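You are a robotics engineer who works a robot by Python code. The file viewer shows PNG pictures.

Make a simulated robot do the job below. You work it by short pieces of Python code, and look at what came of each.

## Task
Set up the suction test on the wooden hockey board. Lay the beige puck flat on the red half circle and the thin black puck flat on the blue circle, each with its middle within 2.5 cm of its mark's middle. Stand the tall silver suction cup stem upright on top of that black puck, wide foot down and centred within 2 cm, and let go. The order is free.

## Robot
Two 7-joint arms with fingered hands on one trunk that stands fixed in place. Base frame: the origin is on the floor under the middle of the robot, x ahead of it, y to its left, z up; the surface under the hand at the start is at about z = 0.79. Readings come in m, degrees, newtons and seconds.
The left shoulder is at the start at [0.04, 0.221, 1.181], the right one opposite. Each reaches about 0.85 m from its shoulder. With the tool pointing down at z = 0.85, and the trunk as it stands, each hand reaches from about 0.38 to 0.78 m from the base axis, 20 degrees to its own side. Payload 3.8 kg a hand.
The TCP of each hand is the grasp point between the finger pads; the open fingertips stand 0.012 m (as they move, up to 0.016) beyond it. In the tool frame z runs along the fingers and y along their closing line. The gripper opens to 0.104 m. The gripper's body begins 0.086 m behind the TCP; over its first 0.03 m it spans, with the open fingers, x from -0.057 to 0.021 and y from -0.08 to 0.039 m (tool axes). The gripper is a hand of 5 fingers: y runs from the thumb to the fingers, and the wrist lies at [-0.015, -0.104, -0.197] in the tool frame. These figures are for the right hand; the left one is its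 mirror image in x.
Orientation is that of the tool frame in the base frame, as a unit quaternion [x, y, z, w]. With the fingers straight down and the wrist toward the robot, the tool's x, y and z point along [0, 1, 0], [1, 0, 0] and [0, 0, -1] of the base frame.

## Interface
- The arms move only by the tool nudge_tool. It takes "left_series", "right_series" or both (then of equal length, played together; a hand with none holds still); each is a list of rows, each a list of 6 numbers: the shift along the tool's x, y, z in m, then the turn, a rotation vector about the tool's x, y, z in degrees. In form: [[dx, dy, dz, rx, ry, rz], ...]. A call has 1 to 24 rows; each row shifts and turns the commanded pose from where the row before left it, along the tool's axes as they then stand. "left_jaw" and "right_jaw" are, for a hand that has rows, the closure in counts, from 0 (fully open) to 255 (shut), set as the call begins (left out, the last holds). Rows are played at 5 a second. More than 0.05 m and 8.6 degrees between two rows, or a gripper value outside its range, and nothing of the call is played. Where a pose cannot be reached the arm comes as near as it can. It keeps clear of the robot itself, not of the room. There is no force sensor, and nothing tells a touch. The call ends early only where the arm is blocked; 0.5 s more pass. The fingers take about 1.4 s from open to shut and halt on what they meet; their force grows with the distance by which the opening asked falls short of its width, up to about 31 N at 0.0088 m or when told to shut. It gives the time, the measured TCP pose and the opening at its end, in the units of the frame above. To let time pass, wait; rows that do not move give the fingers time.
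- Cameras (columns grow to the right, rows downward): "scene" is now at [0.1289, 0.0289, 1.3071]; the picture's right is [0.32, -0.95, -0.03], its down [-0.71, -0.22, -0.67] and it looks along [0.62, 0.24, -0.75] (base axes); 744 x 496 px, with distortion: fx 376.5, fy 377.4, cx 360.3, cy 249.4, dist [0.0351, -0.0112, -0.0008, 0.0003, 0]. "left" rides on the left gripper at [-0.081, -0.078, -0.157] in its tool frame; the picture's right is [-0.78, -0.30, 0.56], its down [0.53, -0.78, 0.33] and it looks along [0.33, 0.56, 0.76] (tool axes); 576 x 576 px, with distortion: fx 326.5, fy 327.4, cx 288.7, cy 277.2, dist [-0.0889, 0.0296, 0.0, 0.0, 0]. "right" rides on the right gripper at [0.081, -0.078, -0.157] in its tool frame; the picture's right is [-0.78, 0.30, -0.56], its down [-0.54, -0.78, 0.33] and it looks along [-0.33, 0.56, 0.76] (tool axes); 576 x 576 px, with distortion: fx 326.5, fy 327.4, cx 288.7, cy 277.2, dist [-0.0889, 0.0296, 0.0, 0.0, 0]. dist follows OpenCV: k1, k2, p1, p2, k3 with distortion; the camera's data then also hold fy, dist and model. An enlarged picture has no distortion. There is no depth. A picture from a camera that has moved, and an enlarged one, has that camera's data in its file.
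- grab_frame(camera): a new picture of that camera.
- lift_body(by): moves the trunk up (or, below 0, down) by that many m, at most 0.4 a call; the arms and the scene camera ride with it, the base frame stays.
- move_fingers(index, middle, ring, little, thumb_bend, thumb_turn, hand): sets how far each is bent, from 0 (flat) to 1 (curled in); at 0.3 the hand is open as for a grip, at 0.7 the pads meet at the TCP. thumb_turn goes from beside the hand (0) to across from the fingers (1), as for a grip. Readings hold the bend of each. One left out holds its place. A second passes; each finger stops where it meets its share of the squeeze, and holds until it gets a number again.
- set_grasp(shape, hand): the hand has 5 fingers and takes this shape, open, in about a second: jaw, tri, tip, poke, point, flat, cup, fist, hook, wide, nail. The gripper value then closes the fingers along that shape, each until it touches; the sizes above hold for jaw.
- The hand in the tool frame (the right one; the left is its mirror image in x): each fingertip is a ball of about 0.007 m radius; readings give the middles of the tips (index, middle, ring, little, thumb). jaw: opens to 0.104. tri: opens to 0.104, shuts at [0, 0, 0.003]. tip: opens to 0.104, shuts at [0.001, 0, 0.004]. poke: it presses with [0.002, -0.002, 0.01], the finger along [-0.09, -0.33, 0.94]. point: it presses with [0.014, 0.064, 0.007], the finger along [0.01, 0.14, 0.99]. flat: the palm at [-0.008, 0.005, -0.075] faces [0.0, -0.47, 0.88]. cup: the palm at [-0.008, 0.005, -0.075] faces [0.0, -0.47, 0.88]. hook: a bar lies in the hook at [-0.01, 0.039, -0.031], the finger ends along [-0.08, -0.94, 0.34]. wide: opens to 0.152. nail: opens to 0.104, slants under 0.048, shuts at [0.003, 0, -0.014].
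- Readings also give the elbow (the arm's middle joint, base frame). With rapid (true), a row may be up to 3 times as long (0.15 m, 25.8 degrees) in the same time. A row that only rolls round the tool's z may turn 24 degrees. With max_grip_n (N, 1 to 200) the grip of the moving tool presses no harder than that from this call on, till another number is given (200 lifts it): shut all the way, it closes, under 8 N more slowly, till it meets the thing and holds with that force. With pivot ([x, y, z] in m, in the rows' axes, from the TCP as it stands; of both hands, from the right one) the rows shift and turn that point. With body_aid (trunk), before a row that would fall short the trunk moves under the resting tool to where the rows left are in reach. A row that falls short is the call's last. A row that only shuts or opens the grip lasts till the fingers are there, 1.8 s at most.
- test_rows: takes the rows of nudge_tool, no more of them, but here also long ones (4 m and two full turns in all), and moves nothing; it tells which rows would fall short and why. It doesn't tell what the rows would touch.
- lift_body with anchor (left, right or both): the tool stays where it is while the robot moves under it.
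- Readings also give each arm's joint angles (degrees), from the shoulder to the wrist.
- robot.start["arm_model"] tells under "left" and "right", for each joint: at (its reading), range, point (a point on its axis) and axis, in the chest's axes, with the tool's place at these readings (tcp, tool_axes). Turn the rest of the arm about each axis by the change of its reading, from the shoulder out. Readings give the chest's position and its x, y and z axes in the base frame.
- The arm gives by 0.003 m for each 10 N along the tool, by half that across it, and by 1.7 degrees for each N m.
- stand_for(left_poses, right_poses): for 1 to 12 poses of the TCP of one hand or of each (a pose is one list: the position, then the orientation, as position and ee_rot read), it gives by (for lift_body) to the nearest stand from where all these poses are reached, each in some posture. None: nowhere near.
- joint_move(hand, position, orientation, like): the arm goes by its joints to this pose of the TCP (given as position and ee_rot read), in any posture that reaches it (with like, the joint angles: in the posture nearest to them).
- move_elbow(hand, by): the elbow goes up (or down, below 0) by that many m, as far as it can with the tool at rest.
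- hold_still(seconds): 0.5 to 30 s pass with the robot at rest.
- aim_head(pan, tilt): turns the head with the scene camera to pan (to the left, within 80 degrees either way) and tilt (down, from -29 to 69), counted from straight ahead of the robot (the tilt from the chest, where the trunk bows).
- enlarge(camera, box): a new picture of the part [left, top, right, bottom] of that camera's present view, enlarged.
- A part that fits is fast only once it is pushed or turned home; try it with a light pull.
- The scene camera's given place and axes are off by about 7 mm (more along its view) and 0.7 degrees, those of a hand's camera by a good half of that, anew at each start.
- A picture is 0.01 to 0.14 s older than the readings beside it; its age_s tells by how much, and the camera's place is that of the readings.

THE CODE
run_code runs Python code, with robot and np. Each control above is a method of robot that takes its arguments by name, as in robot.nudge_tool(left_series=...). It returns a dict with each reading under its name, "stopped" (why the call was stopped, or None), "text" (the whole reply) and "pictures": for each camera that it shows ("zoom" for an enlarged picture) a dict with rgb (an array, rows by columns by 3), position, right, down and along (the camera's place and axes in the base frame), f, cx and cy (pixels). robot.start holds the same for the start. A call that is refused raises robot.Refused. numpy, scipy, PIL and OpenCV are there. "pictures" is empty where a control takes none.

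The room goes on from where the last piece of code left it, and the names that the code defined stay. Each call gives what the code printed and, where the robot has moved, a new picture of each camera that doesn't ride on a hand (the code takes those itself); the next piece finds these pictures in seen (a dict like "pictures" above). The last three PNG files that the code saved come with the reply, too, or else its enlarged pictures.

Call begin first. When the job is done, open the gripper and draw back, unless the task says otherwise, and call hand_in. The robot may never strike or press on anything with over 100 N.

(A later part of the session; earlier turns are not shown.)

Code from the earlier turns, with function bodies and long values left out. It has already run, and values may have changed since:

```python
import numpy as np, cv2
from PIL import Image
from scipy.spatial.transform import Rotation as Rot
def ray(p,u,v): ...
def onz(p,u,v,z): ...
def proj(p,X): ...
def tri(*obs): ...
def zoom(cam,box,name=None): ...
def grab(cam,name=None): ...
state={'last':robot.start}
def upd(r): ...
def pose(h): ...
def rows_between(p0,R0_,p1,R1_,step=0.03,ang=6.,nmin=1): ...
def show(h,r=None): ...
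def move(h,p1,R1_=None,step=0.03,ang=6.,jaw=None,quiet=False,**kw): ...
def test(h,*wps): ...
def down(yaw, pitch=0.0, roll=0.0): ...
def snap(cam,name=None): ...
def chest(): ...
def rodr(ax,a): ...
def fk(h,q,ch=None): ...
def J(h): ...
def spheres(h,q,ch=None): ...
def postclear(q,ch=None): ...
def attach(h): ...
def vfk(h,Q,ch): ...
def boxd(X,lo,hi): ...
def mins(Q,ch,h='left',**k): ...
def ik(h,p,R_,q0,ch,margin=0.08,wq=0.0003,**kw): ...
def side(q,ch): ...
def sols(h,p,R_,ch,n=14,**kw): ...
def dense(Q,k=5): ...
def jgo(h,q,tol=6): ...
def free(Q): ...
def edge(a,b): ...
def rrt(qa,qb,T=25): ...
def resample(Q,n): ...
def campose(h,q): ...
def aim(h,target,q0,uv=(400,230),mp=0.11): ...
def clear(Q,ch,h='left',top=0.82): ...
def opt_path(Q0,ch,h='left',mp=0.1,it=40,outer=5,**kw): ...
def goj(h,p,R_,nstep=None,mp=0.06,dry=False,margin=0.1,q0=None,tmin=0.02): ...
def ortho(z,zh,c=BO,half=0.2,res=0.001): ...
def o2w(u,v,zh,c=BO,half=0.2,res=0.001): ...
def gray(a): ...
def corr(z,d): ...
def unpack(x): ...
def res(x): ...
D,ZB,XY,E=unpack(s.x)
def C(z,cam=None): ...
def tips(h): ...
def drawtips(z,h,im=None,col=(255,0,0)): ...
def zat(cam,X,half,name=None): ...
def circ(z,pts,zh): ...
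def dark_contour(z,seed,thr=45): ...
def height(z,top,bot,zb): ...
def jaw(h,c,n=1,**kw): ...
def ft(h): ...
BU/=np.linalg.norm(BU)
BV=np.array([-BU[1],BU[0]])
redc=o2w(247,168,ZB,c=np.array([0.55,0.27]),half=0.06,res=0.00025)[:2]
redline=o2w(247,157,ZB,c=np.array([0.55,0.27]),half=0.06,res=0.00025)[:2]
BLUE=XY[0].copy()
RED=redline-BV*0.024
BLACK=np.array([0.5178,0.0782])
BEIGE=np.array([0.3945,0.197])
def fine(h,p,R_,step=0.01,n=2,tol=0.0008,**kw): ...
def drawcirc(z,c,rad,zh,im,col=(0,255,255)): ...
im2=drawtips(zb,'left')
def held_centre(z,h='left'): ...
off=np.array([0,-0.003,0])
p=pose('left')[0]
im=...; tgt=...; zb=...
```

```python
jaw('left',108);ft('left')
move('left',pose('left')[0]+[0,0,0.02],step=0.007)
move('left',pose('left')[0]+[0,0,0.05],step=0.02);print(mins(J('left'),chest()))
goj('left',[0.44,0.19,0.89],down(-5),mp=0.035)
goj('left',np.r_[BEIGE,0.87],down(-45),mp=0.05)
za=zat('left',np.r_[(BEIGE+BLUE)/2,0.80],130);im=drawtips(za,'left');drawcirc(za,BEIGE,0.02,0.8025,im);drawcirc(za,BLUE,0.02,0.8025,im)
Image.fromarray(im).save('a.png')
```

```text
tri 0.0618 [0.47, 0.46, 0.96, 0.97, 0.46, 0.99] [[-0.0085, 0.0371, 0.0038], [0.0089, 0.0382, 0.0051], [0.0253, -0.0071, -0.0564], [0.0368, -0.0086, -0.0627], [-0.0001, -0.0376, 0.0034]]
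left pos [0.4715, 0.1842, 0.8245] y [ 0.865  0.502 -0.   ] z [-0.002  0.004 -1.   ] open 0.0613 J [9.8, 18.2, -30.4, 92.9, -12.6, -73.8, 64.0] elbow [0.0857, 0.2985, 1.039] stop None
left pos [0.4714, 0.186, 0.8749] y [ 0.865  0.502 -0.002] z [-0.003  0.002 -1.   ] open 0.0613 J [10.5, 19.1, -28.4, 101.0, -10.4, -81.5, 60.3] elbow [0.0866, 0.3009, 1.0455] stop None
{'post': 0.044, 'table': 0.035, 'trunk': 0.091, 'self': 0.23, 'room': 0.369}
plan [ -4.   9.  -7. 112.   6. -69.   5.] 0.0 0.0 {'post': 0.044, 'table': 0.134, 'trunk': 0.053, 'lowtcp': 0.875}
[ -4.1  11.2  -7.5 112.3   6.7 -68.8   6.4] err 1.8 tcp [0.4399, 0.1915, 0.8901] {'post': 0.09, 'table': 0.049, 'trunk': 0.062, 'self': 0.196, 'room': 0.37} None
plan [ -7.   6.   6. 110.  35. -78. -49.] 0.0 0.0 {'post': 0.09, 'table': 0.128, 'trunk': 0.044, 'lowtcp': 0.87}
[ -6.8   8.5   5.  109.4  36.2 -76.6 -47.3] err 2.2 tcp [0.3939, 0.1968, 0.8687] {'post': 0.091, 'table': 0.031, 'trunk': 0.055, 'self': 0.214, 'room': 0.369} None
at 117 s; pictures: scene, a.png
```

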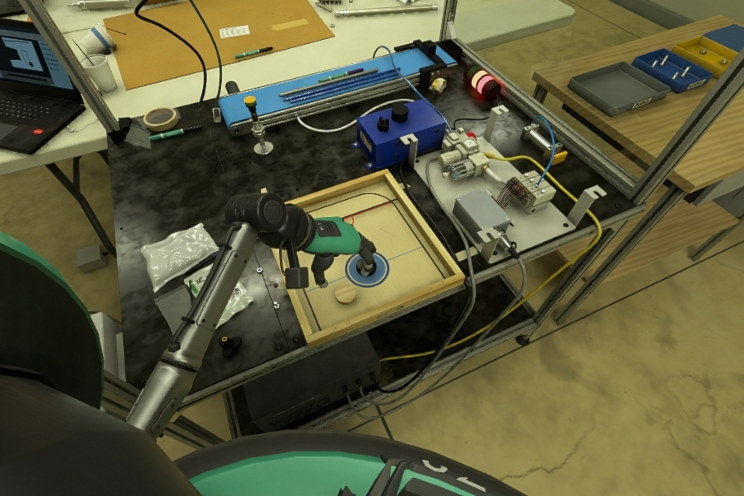

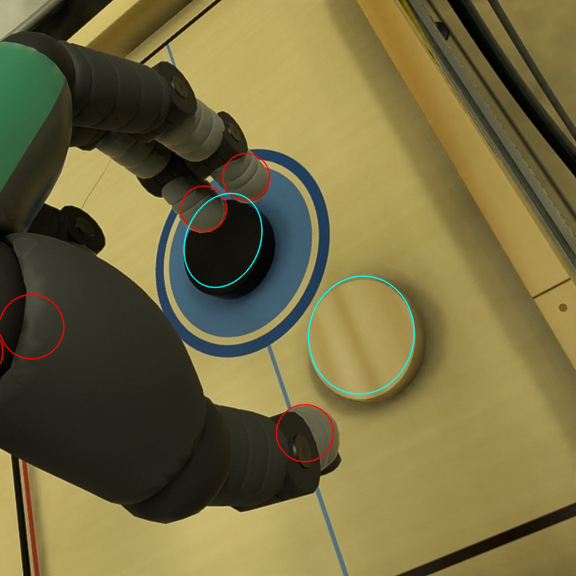

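```python
RB=down(-45)
fine('left',np.r_[BEIGE,0.82],RB,step=0.015)
fine('left',np.r_[BEIGE,0.805],RB,step=0.004);ft('left')
za=zat('left',np.r_[BEIGE,0.805],95);im=drawtips(za,'left');drawcirc(za,BEIGE,0.02,0.8025,im)
if pose('left')[0][2]>0.8058: upd(robot.nudge_tool(left_series=[[0,0,0.0015,0,0,0]]));show('left')
jaw('left',255,max_grip_n=6);upd(robot.hold_still(seconds=0.5));ft('left');show('left')
upd(robot.nudge_tool(left_series=[[0,0,-0.003,0,0,0]]*4));ft('left');show('left')
zb=zat('left',pose('left')[0],95);im2=drawtips(zb,'left');p=pose('left')[0];drawcirc(zb,p[:2],0.02,p[2]-0.003,im2)
Image.fromarray(np.hstack([im,im2])).save('a.png')
```

```text
left pos [0.3956, 0.1969, 0.8199] y [ 0.706 -0.708 -0.003] z [-0.004  0.    -1.   ] open 0.0613 J [-7.2, 13.8, -0.2, 100.9, 40.0, -66.1, -47.3] elbow [0.0028, 0.2913, 1.0305] stop None
   post 0.071
left pos [0.3944, 0.1981, 0.8043] y [ 0.706 -0.708  0.002] z [ 0.006  0.002 -1.   ] open 0.0605 J [-7.6, 13.6, -0.5, 98.8, 40.2, -63.5, -49.1] elbow [0.0039, 0.2879, 1.0286] stop None
   post 0.073
tri 0.0605 [0.47, 0.47, 0.95, 0.96, 0.46, 1.0] [[-0.0085, 0.0371, 0.0038], [0.0088, 0.0362, 0.0039], [0.0246, -0.0066, -0.055], [0.0362, -0.008, -0.062], [-0.0008, -0.0372, 0.003]]
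tri 0.0363 [0.58, 0.58, 0.95, 0.96, 0.54, 1.0] [[-0.0086, 0.0213, 0.004], [0.0092, 0.0219, 0.0033], [0.0246, -0.0066, -0.055], [0.0362, -0.008, -0.062], [-0.0002, -0.0312, 0.0033]]
left pos [0.3931, 0.1982, 0.8036] y [ 0.706 -0.708  0.   ] z [ 0.005  0.004 -1.   ] open 0.0363 J [-7.6, 13.6, -0.5, 98.9, 40.2, -63.6, -49.0] elbow [0.0018, 0.286, 1.0321] stop None
tri 0.0321 [0.61, 0.58, 1.0, 1.0, 0.55, 1.0] [[-0.0084, 0.0195, 0.004], [0.0081, 0.0225, 0.0041], [0.0257, -0.0056, -0.0632], [0.0356, -0.007, -0.0686], [0.0005, -0.0282, 0.003]]
left pos [0.3925, 0.1979, 0.8153] y [ 0.706 -0.708  0.002] z [ 0.006  0.002 -1.   ] open 0.0321 J [-7.9, 14.0, -0.3, 100.9, 40.2, -64.9, -47.9] elbow [0.0012, 0.2931, 1.0312] stop None
at 123 s; pictures: scene, a.png
```

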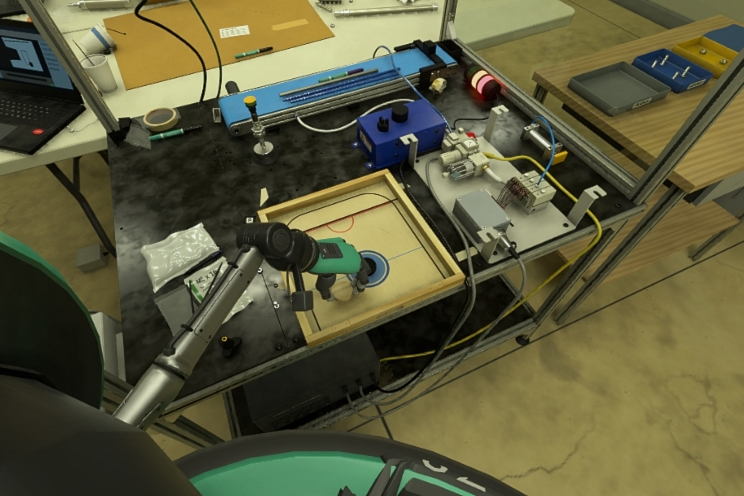

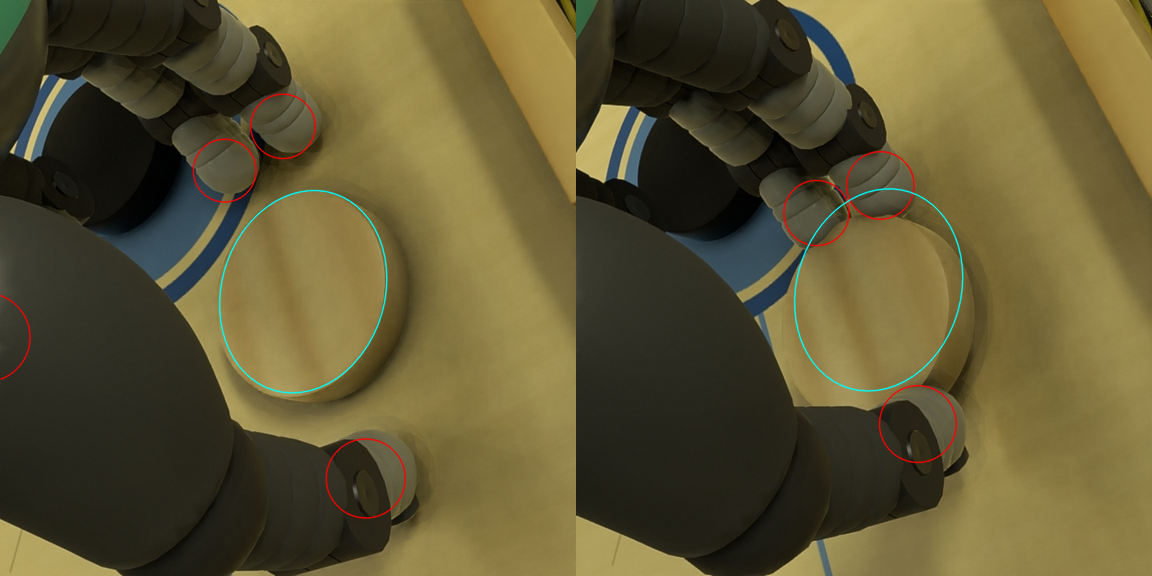

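```python
upd(robot.hold_still(seconds=1.5));ft('left');print(held_centre(None))
zb2=zat('left',pose('left')[0],70);im2=drawtips(zb2,'left');p,R_=pose('left');drawcirc(zb2,(p+R_.apply([0.003,-0.004,0]))[:2],0.02,p[2]-0.002,im2)
zs=zat('scene',p,45)
Image.fromarray(im2).save('a.png');Image.fromarray(zs['rgb']).save('b.png')
```

```text
tri 0.0326 [0.61, 0.58, 1.0, 1.0, 0.55, 1.0] [[-0.0084, 0.0195, 0.004], [0.0081, 0.0225, 0.0041], [0.0247, -0.0062, -0.0627], [0.0364, -0.0066, -0.069], [0.0005, -0.0282, 0.003]]
[ 0.0042 -0.0028]
at 124 s; pictures: scene, a.png, b.png
```

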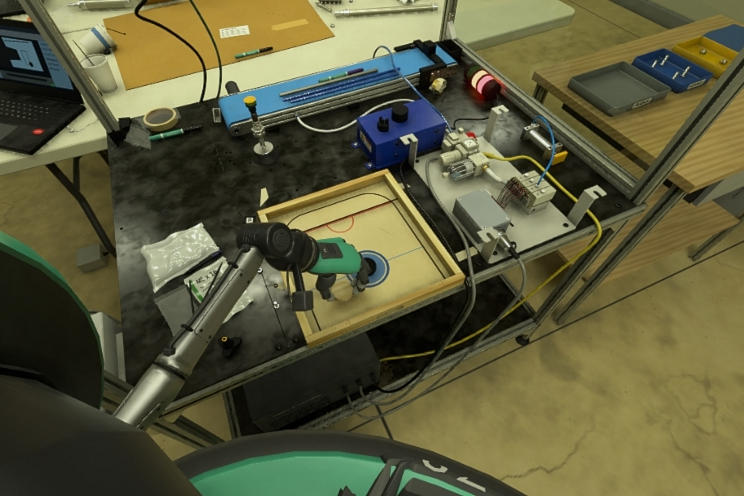

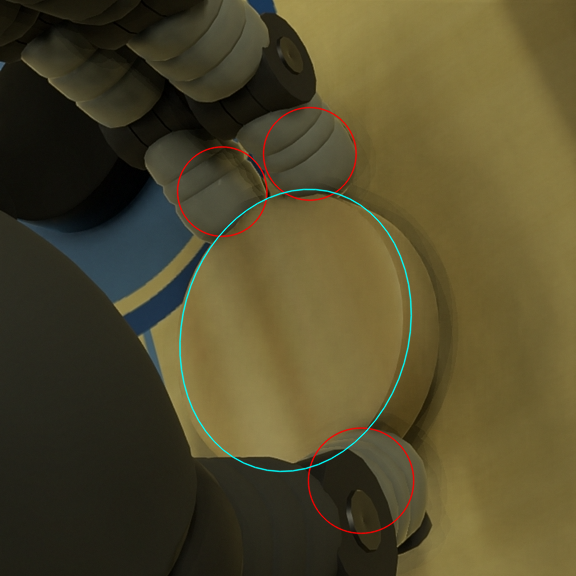

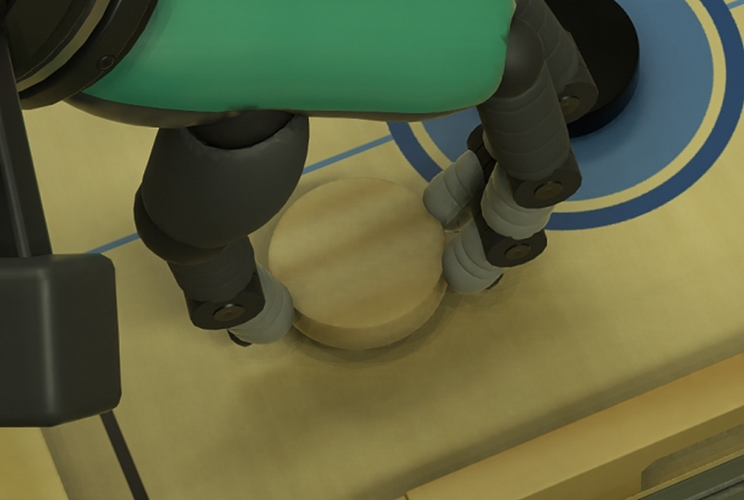

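```python
def gmove(p1,R1_=None,chunk=0.03,step=0.015,lim=0.055):
    p0,R0_=pose('left');R1_=R0_ if R1_ is None else R1_;p1=np.array(p1,float);rv=(R0_.inv()*R1_).as_rotvec()
    n=max(1,int(np.ceil(max(np.linalg.norm(p1-p0)/chunk,np.degrees(np.linalg.norm(rv))/10))))
    for i in range(1,n+1):
        r=move('left',p0+(p1-p0)*i/n,R0_*Rot.from_rotvec(rv*i/n),step=step,ang=4,quiet=True)
        c=mins(J('left'),chest())['post']
        if r['stopped']: return False
        if c<lim:
            upd(robot.move_elbow(hand='left',by=-0.015));c2=mins(J('left'),chest())['post'];print('elbow down',c,'->',c2)
            if c2<0.03: print('HALT');show('left');return False
    show('left');print('   post',mins(J('left'),chest())['post']);return True
offb=np.array([0.004,-0.004,0])
move('left',np.r_[pose('left')[0][:2],0.832],RB,step=0.008)
tgt=np.r_[RED-BV*0.004,0.83]-RB.apply(offb)
if gmove(tgt,RB):
    ft('left');p,R_=pose('left')
    zb=zat('left',p,90);im=drawtips(zb,'left');drawcirc(zb,(p+R_.apply(offb))[:2],0.02,p[2]-0.002,im);drawcirc(zb,redc,0.03,ZB,im,(255,255,0))
    zs=zat('scene',p,62);im2=zs['rgb'].copy();drawcirc(zs,redc,0.03,ZB,im2,(255,255,0))
    Image.fromarray(im).save('a.png');Image.fromarray(im2).save('b.png')
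```

```text
left pos [0.3929, 0.1996, 0.8331] y [ 0.707 -0.707  0.001] z [-0.001 -0.003 -1.   ] open 0.0326 J [-7.8, 14.7, 0.1, 103.6, 40.3, -67.5, -45.9] elbow [0.0005, 0.2948, 1.0308] stop None
elbow down 0.051 -> 0.065
left pos [0.5454, 0.2567, 0.8301] y [ 0.709 -0.705  0.006] z [ 0.002 -0.006 -1.   ] open 0.0326 J [25.6, 14.5, 0.4, 61.5, 44.8, -65.9, -59.9] elbow [0.1582, 0.2984, 1.074] stop None
   post 0.068
tri 0.0326 [0.61, 0.58, 1.0, 1.0, 0.55, 1.0] [[-0.0084, 0.0195, 0.004], [0.0081, 0.0225, 0.0041], [0.0247, -0.0062, -0.0627], [0.0364, -0.0066, -0.069], [0.0005, -0.0282, 0.003]]
at 130 s; pictures: scene, a.png, b.png
```

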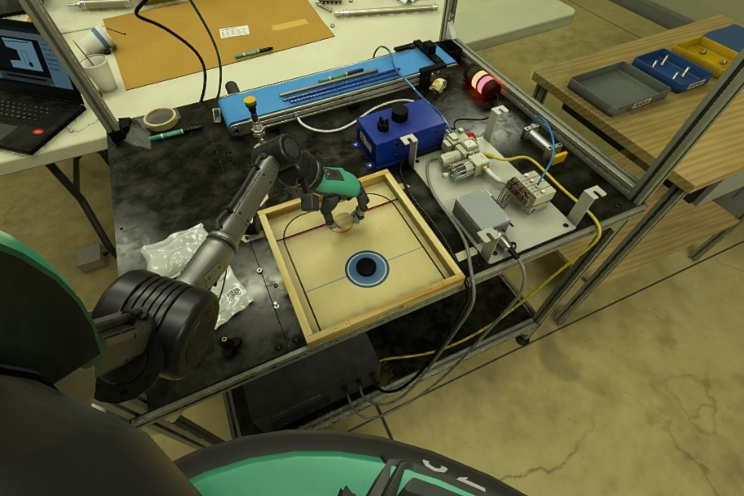

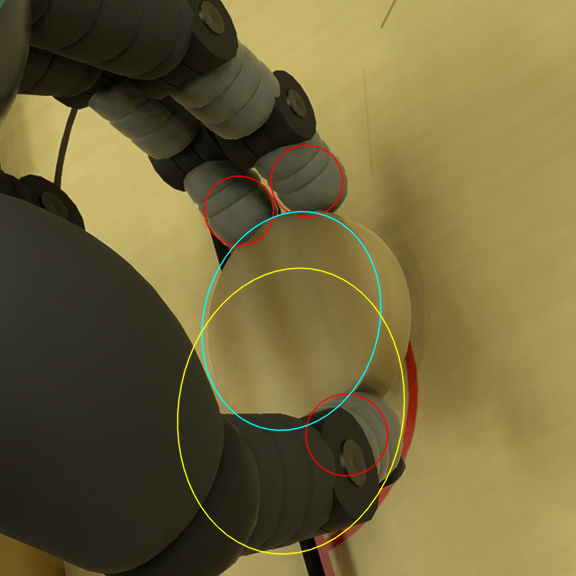

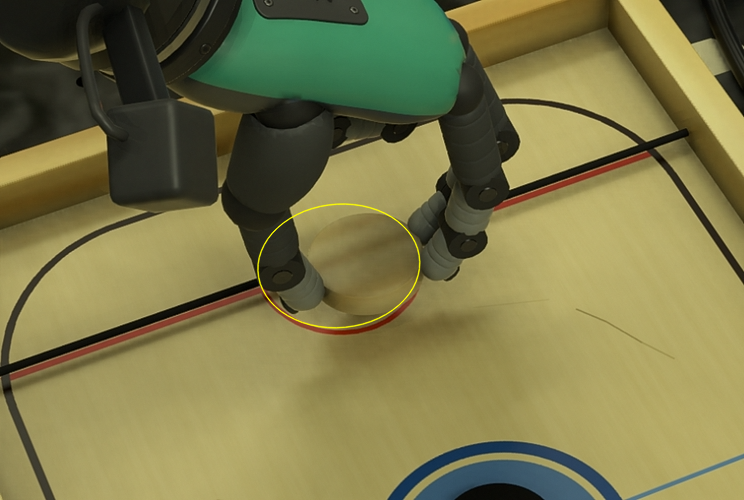

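```python
tgt=np.r_[RED-BV*0.004,0.812]-RB.apply(offb);fine('left',tgt,RB,step=0.006)
tgt[2]=0.8055;fine('left',tgt,RB,step=0.003);ft('left')
p,R_=pose('left');pc=(p+R_.apply(offb))[:2]
zb=zat('left',p,90);im=drawtips(zb,'left');drawcirc(zb,pc,0.02,p[2]-0.002,im);drawcirc(zb,redc,0.03,ZB,im,(255,255,0))
zs=zat('scene',p,62)
o1=ortho(zs,ZB,c=RED,half=0.06,res=0.00025);o2=ortho(zs,0.8025,c=RED,half=0.06,res=0.00025)
print((pc-redline)@BV,(pc-redline)@BU)
Image.fromarray(im).save('a.png');Image.fromarray(zs['rgb']).save('b.png');Image.fromarray(np.hstack([o1,o2])).save('o.png')
```

```text
left pos [0.5458, 0.2578, 0.8125] y [ 0.705 -0.709  0.001] z [-0.001 -0.003 -1.   ] open 0.0326 J [26.6, 14.2, 0.2, 57.1, 45.4, -63.5, -62.7] elbow [0.1648, 0.2925, 1.079] stop None
   post 0.072
left pos [0.5444, 0.2602, 0.8056] y [ 0.711 -0.704  0.004] z [ 0.002 -0.004 -1.   ] open 0.0328 J [26.6, 14.0, 0.3, 55.8, 45.5, -62.4, -63.2] elbow [0.1627, 0.2905, 1.0733] stop None
   post 0.073
tri 0.0328 [0.61, 0.59, 1.0, 1.0, 0.55, 1.0] [[-0.0084, 0.0195, 0.004], [0.0081, 0.0225, 0.0041], [0.0247, -0.0062, -0.0627], [0.0364, -0.0066, -0.069], [0.0005, -0.0282, 0.003]]
-0.027569179237391588 -0.0023585032533517754
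at 134 s; pictures: scene, a.png, b.png, o.png
```

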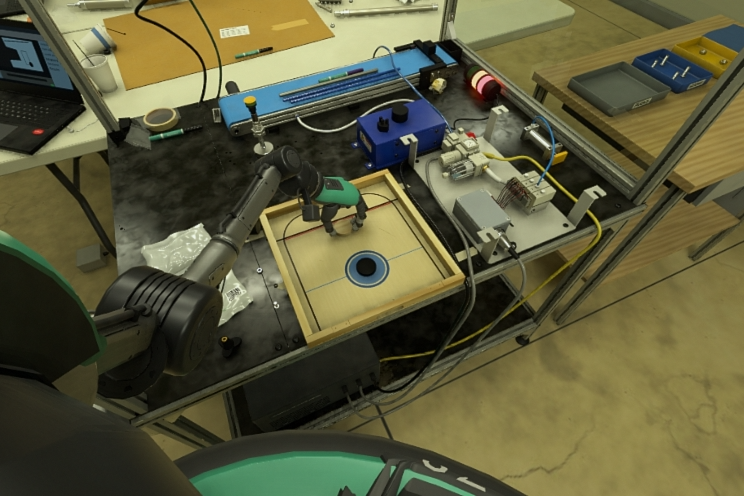

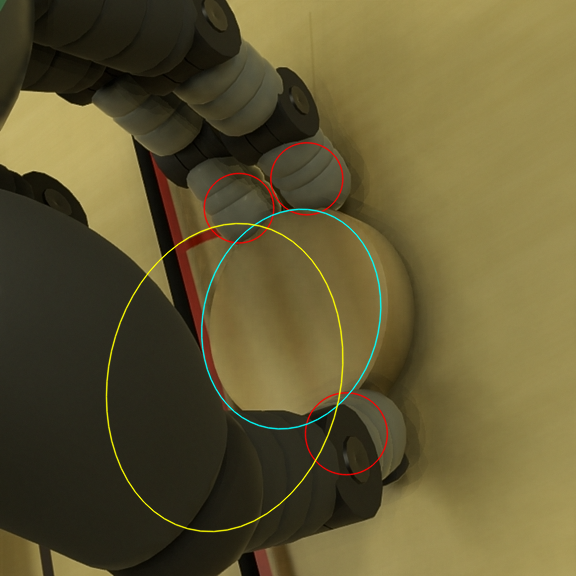

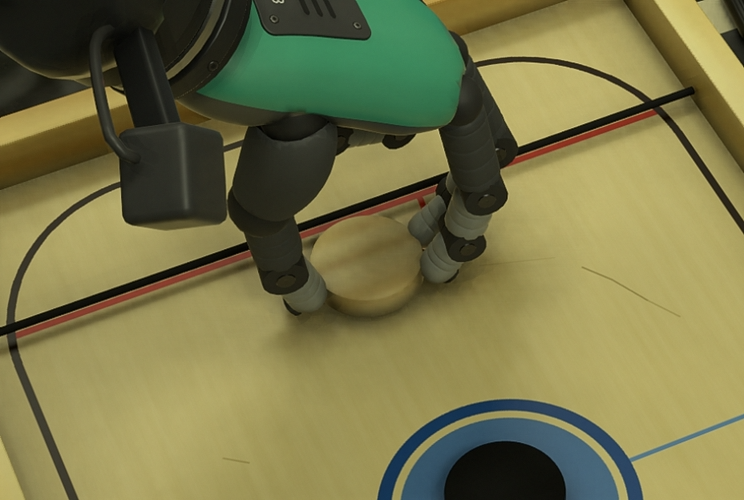

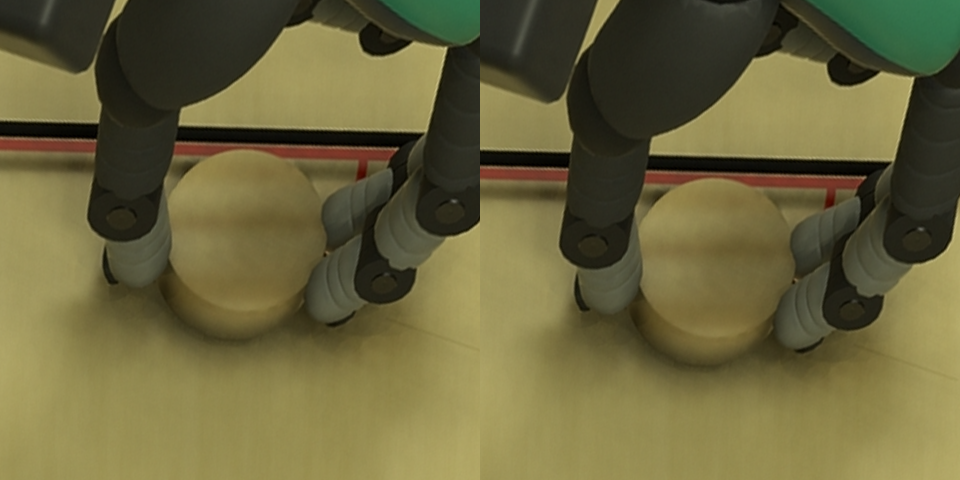

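```python
upd(robot.nudge_tool(left_series=[[0.00225,0.0008,0,0,0,0]]*2));show('left')
upd(robot.nudge_tool(left_series=[[0,0,0.0013,0,0,0]]));show('left')
zs=zat('scene',pose('left')[0],62);o1=ortho(zs,ZB,c=RED,half=0.06,res=0.00025)
jaw('left',108);ft('left')
move('left',pose('left')[0]+[0,0,0.02],step=0.007)
move('left',pose('left')[0]+[0,0,0.07],step=0.02);print(mins(J('left'),chest()))
zs=zat('scene',np.r_[RED,0.8],62);o2=ortho(zs,ZB,c=RED,half=0.06,res=0.00025)
zb=zat('left',np.r_[RED,0.8],90);o3=ortho(zb,ZB,c=RED,half=0.06,res=0.00025)
Image.fromarray(np.hstack([o1,o2,o3])).save('o.png')
```

```text
left pos [0.5501, 0.2611, 0.8062] y [ 0.711 -0.704  0.004] z [ 0.002 -0.004 -1.   ] open 0.0328 J [28.1, 14.0, 0.3, 53.7, 45.7, -62.1, -63.9] elbow [0.1699, 0.2931, 1.0773] stop None
left pos [0.5496, 0.2614, 0.8051] y [ 0.711 -0.704  0.004] z [ 0.002 -0.004 -1.   ] open 0.0328 J [28.1, 14.1, 0.3, 53.4, 45.8, -62.0, -64.2] elbow [0.1699, 0.2931, 1.0773] stop None
tri 0.0593 [0.47, 0.47, 0.96, 0.96, 0.47, 1.0] [[-0.0092, 0.0368, 0.0038], [0.0081, 0.0358, 0.0045], [0.0252, -0.0066, -0.0557], [0.0376, -0.008, -0.0628], [0.0002, -0.0387, 0.003]]
left pos [0.5482, 0.262, 0.8247] y [ 0.711 -0.704  0.004] z [ 0.002 -0.004 -1.   ] open 0.0594 J [26.8, 14.8, 0.3, 58.8, 45.1, -64.9, -61.0] elbow [0.1643, 0.2945, 1.0743] stop None
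left pos [0.5487, 0.2601, 0.8959] y [ 0.711 -0.704  0.002] z [ 0.001 -0.002 -1.   ] open 0.0591 J [25.7, 16.2, 1.3, 72.5, 43.2, -74.7, -52.5] elbow [0.1602, 0.3033, 1.0719] stop None
{'post': 0.061, 'table': 0.055, 'trunk': 0.102, 'self': 0.22, 'room': 0.37}
at 139 s; pictures: scene, o.png
```

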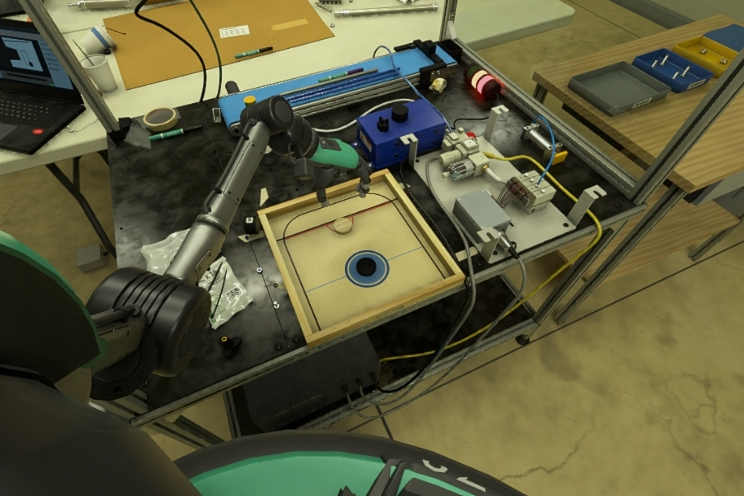

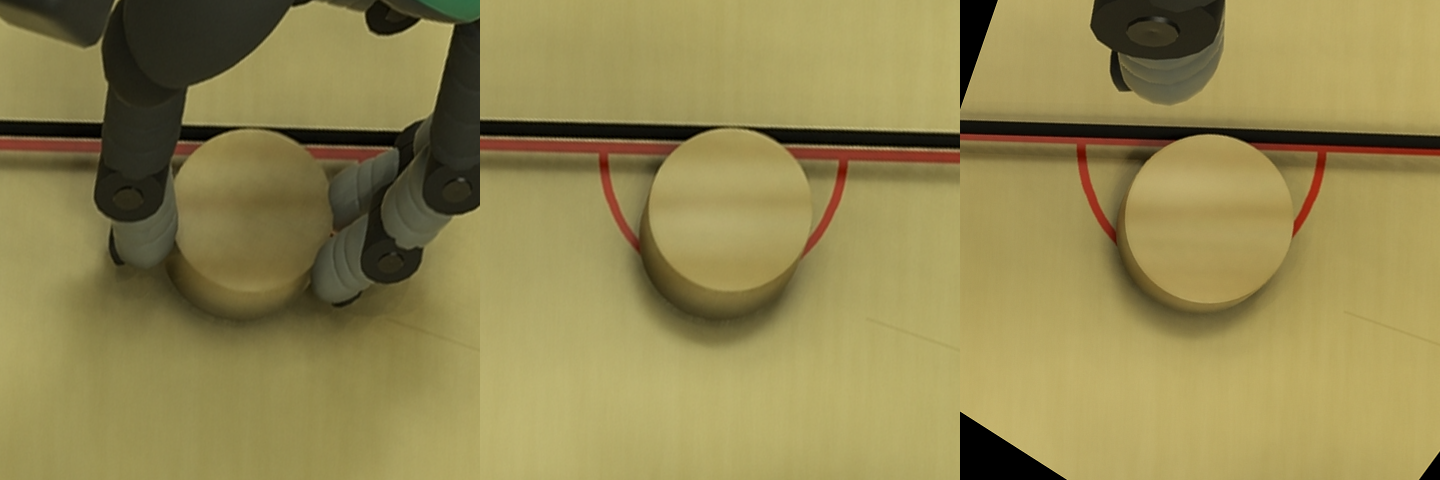

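```python
STEM=np.array([0.7025,0.5485])
def chx(d): 
    k=(d/0.2)**2;return np.array([-0.0297+0.0312*k,0,1.3866-d]),Rot.from_euler('y',6.1*k,degrees=True).as_matrix()
for d in (0.25,0.3,0.35,0.4):
    for yaw,pit in [(25,0),(25,8)]:
        for zz in (0.91,0.975):
            q,e,a_=ik('left',np.r_[STEM,zz],down(yaw,pit),np.array([70,25,-10,40,0,-80,10.]),chx(d),margin=0.1)
            m=mins(q,chx(d));print(d,yaw,pit,zz,q.round(0),round(e,4),round(a_,1),m['post'],fk('left',q,chx(d))[0][3].round(2))
for zz in (0.91,0.975): print(robot.stand_for(left_poses=[[*STEM,zz]+list(down(25).as_quat())])['text'])
z1=zat('scene',np.r_[STEM,0.87],62);z2=zat('left',np.r_[STEM,0.87],80)
Image.fromarray(z1['rgb']).save('a.png')
```

```text
0.25 25 0 0.91 [ 84.  24.  23.  23. -12. -61.  -8.] 0.0 0.0 0.094 [0.32 0.35 1.09]
0.25 25 0 0.975 [ 92.  25.  20.  21. -13. -67.  -7.] 0.0 0.0 0.094 [0.32 0.35 1.12]
0.25 25 8 0.91 [ 70.  21.  24.  46.  -5. -63.  -9.] 0.0 0.0 0.097 [0.3  0.34 1.02]
0.25 25 8 0.975 [ 76.  22.  22.  46.  -6. -69.  -8.] 0.0 0.0 0.097 [0.31 0.34 1.05]
0.3 25 0 0.91 [ 83.  26.  14.  41.  -1. -75.  -6.] 0.0 0.0 0.098 [0.33 0.36 1.01]
0.3 25 0 0.975 [ 93.  27.  10.  36.  -2. -79.  -6.] 0.0 0.0 0.097 [0.34 0.36 1.06]
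0.3 25 8 0.91 [ 72.  24.  18.  56.   1. -73.  -6.] 0.0 0.0 0.098 [0.32 0.35 0.96]
0.3 25 8 0.975 [ 81.  26.  15.  54.  -0. -78.  -6.] 0.0 0.0 0.098 [0.33 0.35 1.  ]
0.35 25 0 0.91 [ 87.  32.   6.  51.   9. -85.  -3.] 0.0 0.0 0.099 [0.34 0.38 0.96]
0.35 25 0 0.975 [ 99.  33.   0.  43.   9. -88.  -3.] 0.0 0.0 0.1 [0.35 0.38 1.01]
0.35 25 8 0.91 [ 77.  30.  12.  64.   8. -82.  -3.] 0.0 0.0 0.099 [0.33 0.37 0.92]
0.35 25 8 0.975 [ 88.  32.   7.  59.   8. -86.  -2.] 0.0 0.0 0.099 [0.34 0.38 0.96]
0.4 25 0 0.91 [ 95.  41.  -7.  57.  23. -92.   3.] 0.0 0.0 0.099 [0.35 0.41 0.92]
0.4 25 0 0.975 [108.  34.  -2.  47.  10. -95.  -3.] 0.0 0.0 0.111 [0.37 0.39 0.97]
0.4 25 8 0.91 [ 85.  47.  -8.  70.  30. -86.  10.] 0.0001 0.0 0.081 [0.32 0.43 0.9 ]
0.4 25 8 0.975 [ 98.  36.   2.  62.  13. -93.  -1.] 0.0 0.0 0.107 [0.37 0.39 0.93]
by: -0.3
by: None
at 139 s; pictures: scene, a.png
```

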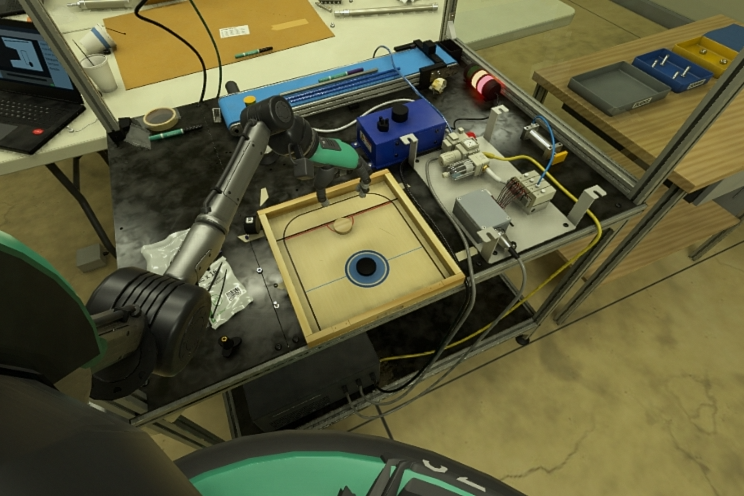

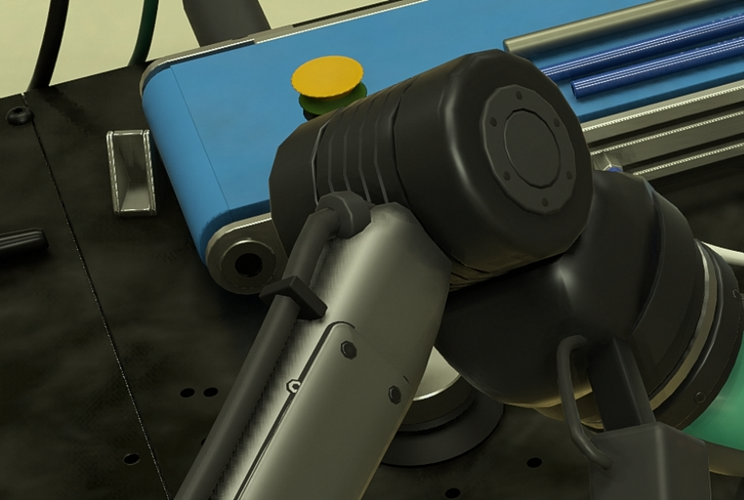

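```python
pr,Rr=pose('right');move('right',[0.47,-0.27,pr[2]],down(0))
ok=goj('left',[0.58,0.30,1.05],down(-10,10),mp=0.05) and goj('left',[0.66,0.46,1.25],down(25,22),mp=0.06)
if ok:
    for by in (-0.04,-0.05,-0.05,-0.05):
        r=upd(robot.lift_body(by=by));m=mins(J('left'),chest());print(r['chest position'],r['chest axes'][0],r['left_position'],J('left'),m,r['right_position'],r['stopped'])
        if m['post']<0.065 or r['stopped']:break
```

```text
right pos [0.4689, -0.2709, 1.2272] y [ 1.     0.003 -0.003] z [-0.003 -0.    -1.   ] open 0.1037 J [65.1, 66.7, -41.2, 117.7, -113.6, 89.6, -138.9] elbow [0.1449, -0.4821, 1.2756] stop None
plan [ 27.   7.  13.  97.  19. -80. -21.] 0.0 0.0 {'post': 0.06, 'table': 0.153, 'trunk': 0.07, 'lowtcp': 0.895}
[ 26.9   8.2  12.5  96.5  19.6 -79.6 -19.9] err 1.2 tcp [0.5802, 0.2994, 1.0514] {'post': 0.095, 'table': 0.19, 'trunk': 0.074, 'self': 0.238, 'room': 0.37} None
plan [ 58.  14.  15.  77.  -8. -76.   0.] 0.0 0.0 {'post': 0.095, 'table': 0.19, 'trunk': 0.074, 'lowtcp': 1.05}
[ 42.1  12.3  12.7  86.4   7.3 -77.2  -8.6] err 1.4 tcp [0.6373, 0.381, 1.142] {'post': 0.096, 'table': 0.239, 'trunk': 0.123, 'self': 0.241, 'room': 0.358} None
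[ 57.5  14.5  14.1  76.9  -7.  -75.6   1. ] err 1.1 tcp [0.6589, 0.461, 1.2514] {'post': 0.098, 'table': 0.298, 'trunk': 0.16, 'self': 0.242, 'room': 0.274} None
[-0.0199, -0.0004, 1.2751] [0.9994, 0.0, -0.0332] [0.6593, 0.4603, 1.2107] [ 57.5  17.   11.8  78.5  -4.2 -76.9   2.9] {'post': 0.092, 'table': 0.253, 'trunk': 0.165, 'self': 0.243, 'room': 0.313} [0.4693, -0.2696, 1.1879] None
[-0.011, -0.0002, 1.2256] [0.9977, 0.0, -0.0676] [0.6594, 0.461, 1.1625] [ 57.6  19.4  10.   81.3  -1.6 -78.6   4.7] {'post': 0.087, 'table': 0.198, 'trunk': 0.171, 'self': 0.244, 'room': 0.363} [0.4672, -0.2702, 1.1399] None
[0.004, 0.0004, 1.1751] [0.9933, 0.0, -0.1153] [0.6586, 0.4596, 1.1119] [ 58.2  21.3   9.3  85.3   0.6 -80.9   5.9] {'post': 0.086, 'table': 0.14, 'trunk': 0.177, 'self': 0.245, 'room': 0.366} [0.4682, -0.2699, 1.0888] None
[0.0199, -0.0009, 1.1216] [0.9844, 0.0, -0.176] [0.6585, 0.4608, 1.0622] [ 59.8  23.3   9.1  89.7   2.8 -83.8   6.8] {'post': 0.087, 'table': 0.079, 'trunk': 0.184, 'self': 0.246, 'room': 0.367} [0.4678, -0.2719, 1.0397] None
at 149 s; pictures: scene
```

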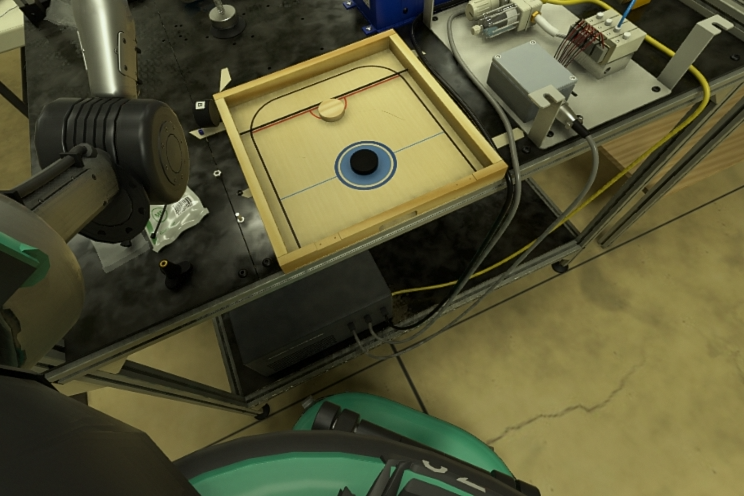

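```python
upd(robot.aim_head(pan=35,tilt=22))
ch=chest()
for dz in (0,0.04):
    c2=(ch[0]+[0.36*dz,0,-dz],Rot.from_euler('y',10.1+dz*75,degrees=True).as_matrix())
    for zz in (0.91,0.975):
        q,e,a_=ik('left',np.r_[STEM,zz],down(25),np.array([80,25,10,40,0,-80,0.]),c2,margin=0.1);print(dz,zz,q.round(0),round(e,4),mins(q,c2)['post'],fk('left',q,c2)[0][3].round(2))
z1=zat('scene',np.r_[STEM,0.87],85);z2=zat('left',np.r_[STEM,0.87],100)
Image.fromarray(z1['rgb']).save('a.png');Image.fromarray(z2['rgb']).save('b.png')
```

```text
0 0.91 [ 85.  24.  24.  26. -12. -64.  -8.] 0.0 0.097 [0.32 0.35 1.07]
0 0.975 [ 93.  25.  22.  22. -15. -68.  -8.] 0.0 0.097 [0.32 0.35 1.11]
0.04 0.91 [ 85.  25.  17.  38.  -4. -74.  -7.] 0.0 0.099 [0.33 0.35 1.02]
0.04 0.975 [ 95.  26.  13.  32.  -6. -77.  -7.] 0.0 0.098 [0.33 0.36 1.07]
at 150 s; pictures: scene, a.png, b.png
```

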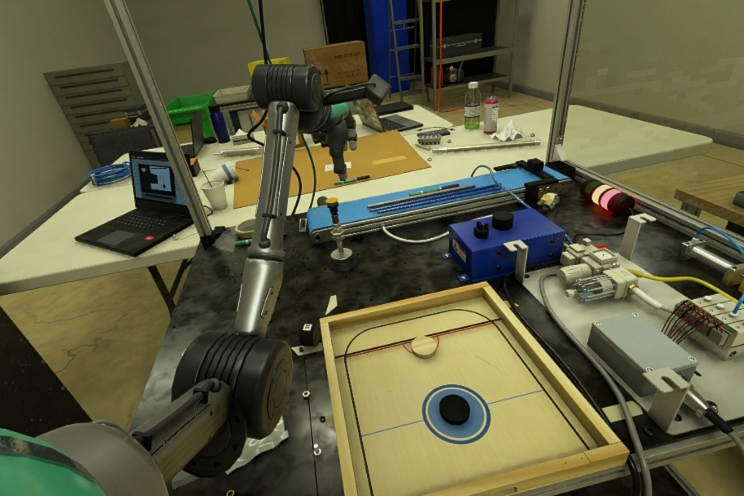

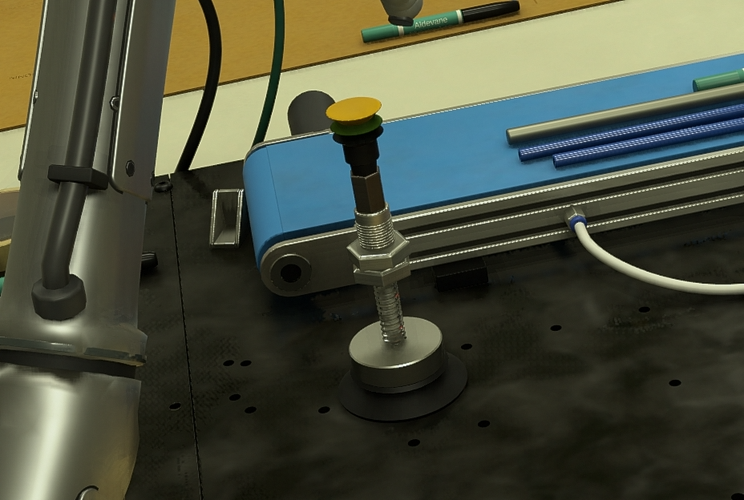

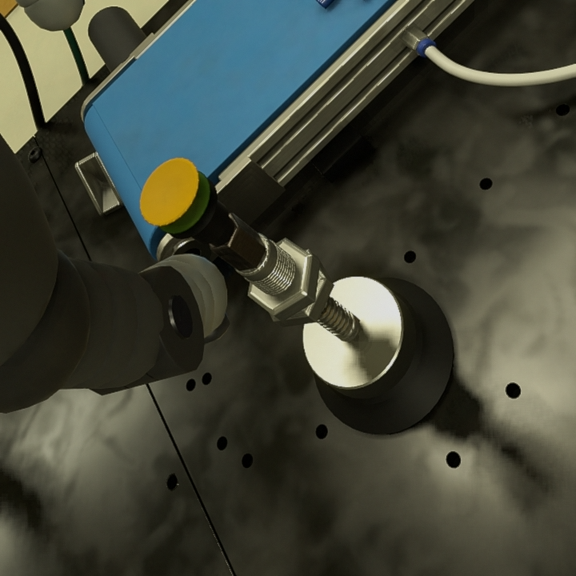

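```python
print('top',tri((z1,354,109),(z2,169,192)))
print('disc',tri((z1,396,343),(z2,352,332)))
for a_,b_ in [((467,346),(410,257)),((484,424),(513,390)),((414,443),(453,460)),((324,410),(321,432)),((556,328),(486,184))]: print('hole',tri((z1,*a_),(z2,*b_)))
def prof(z,l,r_):
    o,d=ray(z,(l[0]+r_[0])/2,(l[1]+r_[1])/2);t=((STEM-o[:2])@d[:2])/(d[:2]@d[:2]);X=o+t*d
    return round(X[2],4),round(np.linalg.norm(ray(z,*l)[1]-ray(z,*r_)[1])*t,4)
for nm,l,r_ in [('yellow',(326,113),(382,105)),('green',(330,127),(382,119)),('black flange',(333,137),(383,129)),('black fit',(343,148),(378,144)),('black fit low',(346,162),(378,158)),('hex top',(351,174),(379,170)),('hex low',(355,207),(385,203)),('thread top',(355,216),(390,211)),('thread low',(359,244),(393,239)),('nut',(347,252),(409,243)),('nut low',(354,277),(412,268)),('rod',(376,305),(400,302)),('disc',(349,350),(442,337)),('foot',(338,392),(468,375))]: print(nm,prof(z1,l,r_))
print(circ(z2,[(454,358),(388,435),(318,392),(420,287),(440,405)],0.786))
```

```text
top (array([0.7005, 0.5447, 0.9503]), [0.0004, 0.0004])
disc (array([0.7008, 0.5444, 0.8178]), [0.0007, 0.0007])
hole (array([0.7462, 0.5347, 0.7914]), [0.0007, 0.0007])
hole (array([0.6907, 0.4861, 0.7903]), [0.0006, 0.0006])
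hole (array([0.6621, 0.5092, 0.7905]), [0.0007, 0.0007])
hole (array([0.6659, 0.5705, 0.7903]), [0.0007, 0.0007])
hole (array([0.7817, 0.5001, 0.7908]), [0.0007, 0.0007])
yellow (np.float64(0.9484), np.float64(0.027))
green (np.float64(0.941), np.float64(0.0252))
black flange (np.float64(0.9357), np.float64(0.0243))
black fit (np.float64(0.9287), np.float64(0.017))
black fit low (np.float64(0.9213), np.float64(0.0157))
hex top (np.float64(0.9147), np.float64(0.0138))
hex low (np.float64(0.8965), np.float64(0.0149))
thread top (np.float64(0.8916), np.float64(0.0175))
thread low (np.float64(0.8758), np.float64(0.0172))
nut (np.float64(0.8723), np.float64(0.0314))
nut low (np.float64(0.8576), np.float64(0.0297))
rod (np.float64(0.8392), np.float64(0.0124))
disc (np.float64(0.8148), np.float64(0.0487))
foot (np.float64(0.7895), np.float64(0.069))
(array([0.7029, 0.5488]), np.float64(0.035150224095756875))
at 150 s; pictures: none, as the robot has not moved
```

```python
STEM=np.array([0.7010,0.5452]);RS=down(25)
jaw('left',100)
if goj('left',np.r_[STEM,1.035],down(25,12),mp=0.06):
    r=upd(robot.lift_body(by=-0.04));print(r['chest position'],r['chest axes'][0],r['left_position'],J('left'),mins(J('left'),chest()),r['stopped'])
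    goj('left',np.r_[STEM,0.985],RS,mp=0.06)
ft('left');show('left')
z1=zat('scene',np.r_[STEM,0.95],85);z2=zat('left',np.r_[STEM,0.94],100)
ims=[]
for z in (z1,z2):
    im=drawtips(z,'left');drawcirc(z,STEM,0.013,0.95,im);drawcirc(z,STEM,0.024,0.8178,im);ims.append(im)
Image.fromarray(ims[0]).save('a.png');Image.fromarray(ims[1]).save('b.png')
```

```text
plan [ 80.  23.  19.  52.  -5. -74.  -8.] 0.0 0.0 {'post': 0.088, 'table': 0.08, 'trunk': 0.183, 'lowtcp': 1.035}
[ 69.7  23.5  13.   71.1  -0.5 -79.3   0.2] err 0.9 tcp [0.6817, 0.5177, 1.0528] {'post': 0.092, 'table': 0.117, 'trunk': 0.195, 'self': 0.247, 'room': 0.306} None
[ 80.1  23.   17.6  52.7  -4.2 -74.9  -6.9] err 1.1 tcp [0.702, 0.5451, 1.0358] {'post': 0.098, 'table': 0.156, 'trunk': 0.199, 'self': 0.245, 'room': 0.28} None
[0.0369, -0.0005, 1.0802] [0.973, 0.0, -0.2309] [0.6994, 0.5456, 0.9977] [ 79.7  26.2  13.5  58.5   1.5 -78.4  -4.6] {'post': 0.096, 'table': 0.099, 'trunk': 0.205, 'self': 0.249, 'room': 0.278} None
plan [ 96.  26.  12.  33.  -6. -79.  -6.] 0.0 0.0 {'post': 0.096, 'table': 0.099, 'trunk': 0.202, 'lowtcp': 0.985}
[ 87.4  27.1  11.2  46.3  -0.3 -79.   -4.6] err 1.8 tcp [0.7038, 0.5497, 0.9915] {'post': 0.097, 'table': 0.131, 'trunk': 0.206, 'self': 0.25, 'room': 0.273} None
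[ 95.   27.4   8.7  34.1  -2.  -79.7  -5.2] err 3.7 tcp [0.7012, 0.5453, 0.9836] {'post': 0.097, 'table': 0.146, 'trunk': 0.204, 'self': 0.25, 'room': 0.278} None
tri 0.0624 [0.46, 0.46, 0.95, 0.96, 0.47, 1.0] [[-0.009, 0.0384, 0.0044], [0.01, 0.0386, 0.0039], [0.0252, -0.0066, -0.0557], [0.0376, -0.008, -0.0628], [0.0002, -0.0407, 0.0026]]
left pos [0.7012, 0.5453, 0.9836] y [0.906 0.424 0.001] z [-0.001  0.003 -1.   ] open 0.0624 J [95.0, 27.4, 8.7, 34.1, -2.0, -79.7, -5.2] elbow [0.3367, 0.3616, 1.0649] stop None
at 156 s; pictures: scene, a.png, b.png
```

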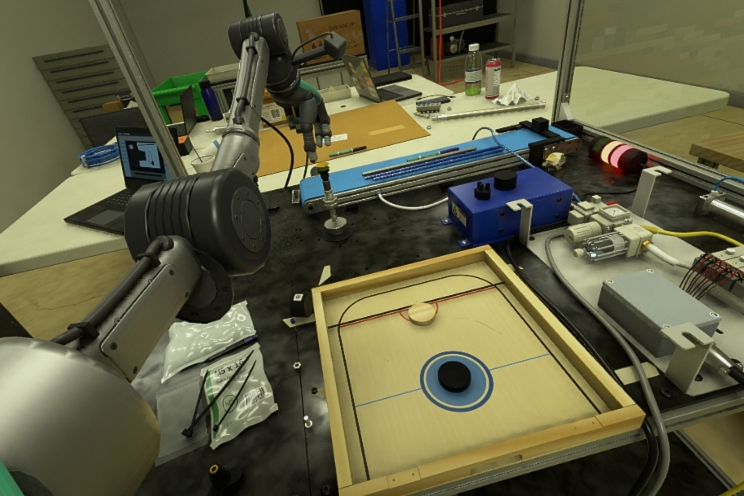

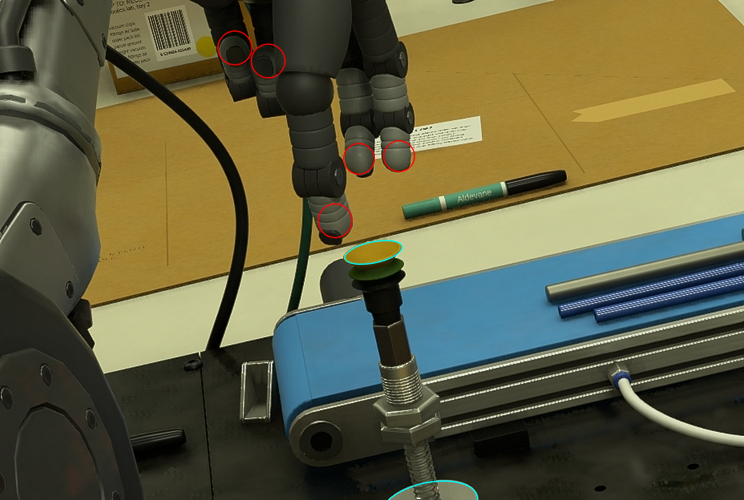

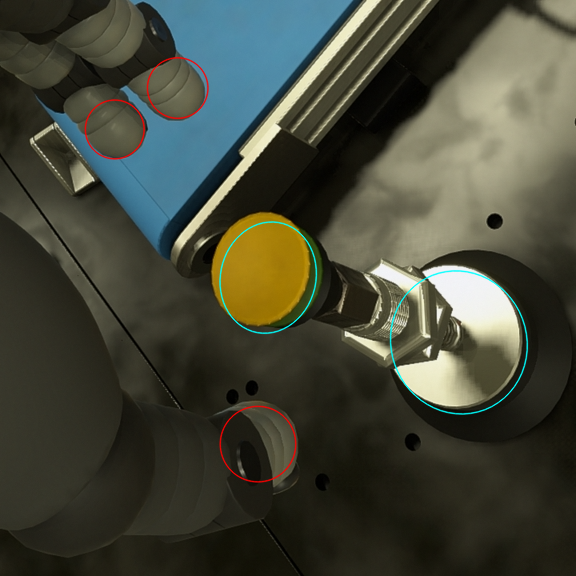

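```python
print(onz(z2,261,269,0.95),onz(z2,453,337,0.8178),tri((z2,261,269),(z1,373,252)))
STEM=(onz(z2,261,269,0.95)[:2]+onz(z2,453,337,0.8178)[:2])/2;print(STEM)
SG=STEM+RS.apply([0,0.001,0])[:2]
fine('left',np.r_[SG,0.965],RS,step=0.01)
fine('left',np.r_[SG,0.935],RS,step=0.008)
fine('left',np.r_[SG,0.913],RS,step=0.006)
z1=zat('scene',np.r_[STEM,0.92],62);z2=zat('left',np.r_[STEM,0.92],100)
ims=[]
for z in (z1,z2):
    im=drawtips(z,'left');drawcirc(z,STEM,0.013,0.95,im);drawcirc(z,STEM,0.024,0.8178,im);ims.append(im)
Image.fromarray(ims[0]).save('a.png');Image.fromarray(ims[1]).save('b.png')
```

```text
[0.7027 0.5467 0.95  ] [0.7021 0.546  0.8178] (array([0.703 , 0.5473, 0.9488]), [0.0001, 0.0001])
[0.7024 0.5463]
left pos [0.7038, 0.5476, 0.9653] y [ 0.907  0.421 -0.004] z [-0.004  0.    -1.   ] open 0.0624 J [93.1, 26.2, 12.9, 34.2, -5.1, -77.9, -6.3] elbow [0.3373, 0.3555, 1.0522] stop None
   post 0.099
left pos [0.7043, 0.5481, 0.9356] y [0.906 0.423 0.   ] z [ 0.002 -0.004 -1.   ] open 0.0624 J [88.8, 26.1, 14.3, 36.3, -3.7, -76.2, -6.4] elbow [0.3327, 0.3566, 1.0348] stop None
   post 0.098
left pos [0.7033, 0.5461, 0.9133] y [0.906 0.424 0.008] z [ 0.008  0.002 -1.   ] open 0.0624 J [83.9, 25.6, 15.5, 40.5, -2.6, -75.5, -6.3] elbow [0.3313, 0.355, 1.007] stop None
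   post 0.098
at 161 s; pictures: scene, a.png, b.png
```

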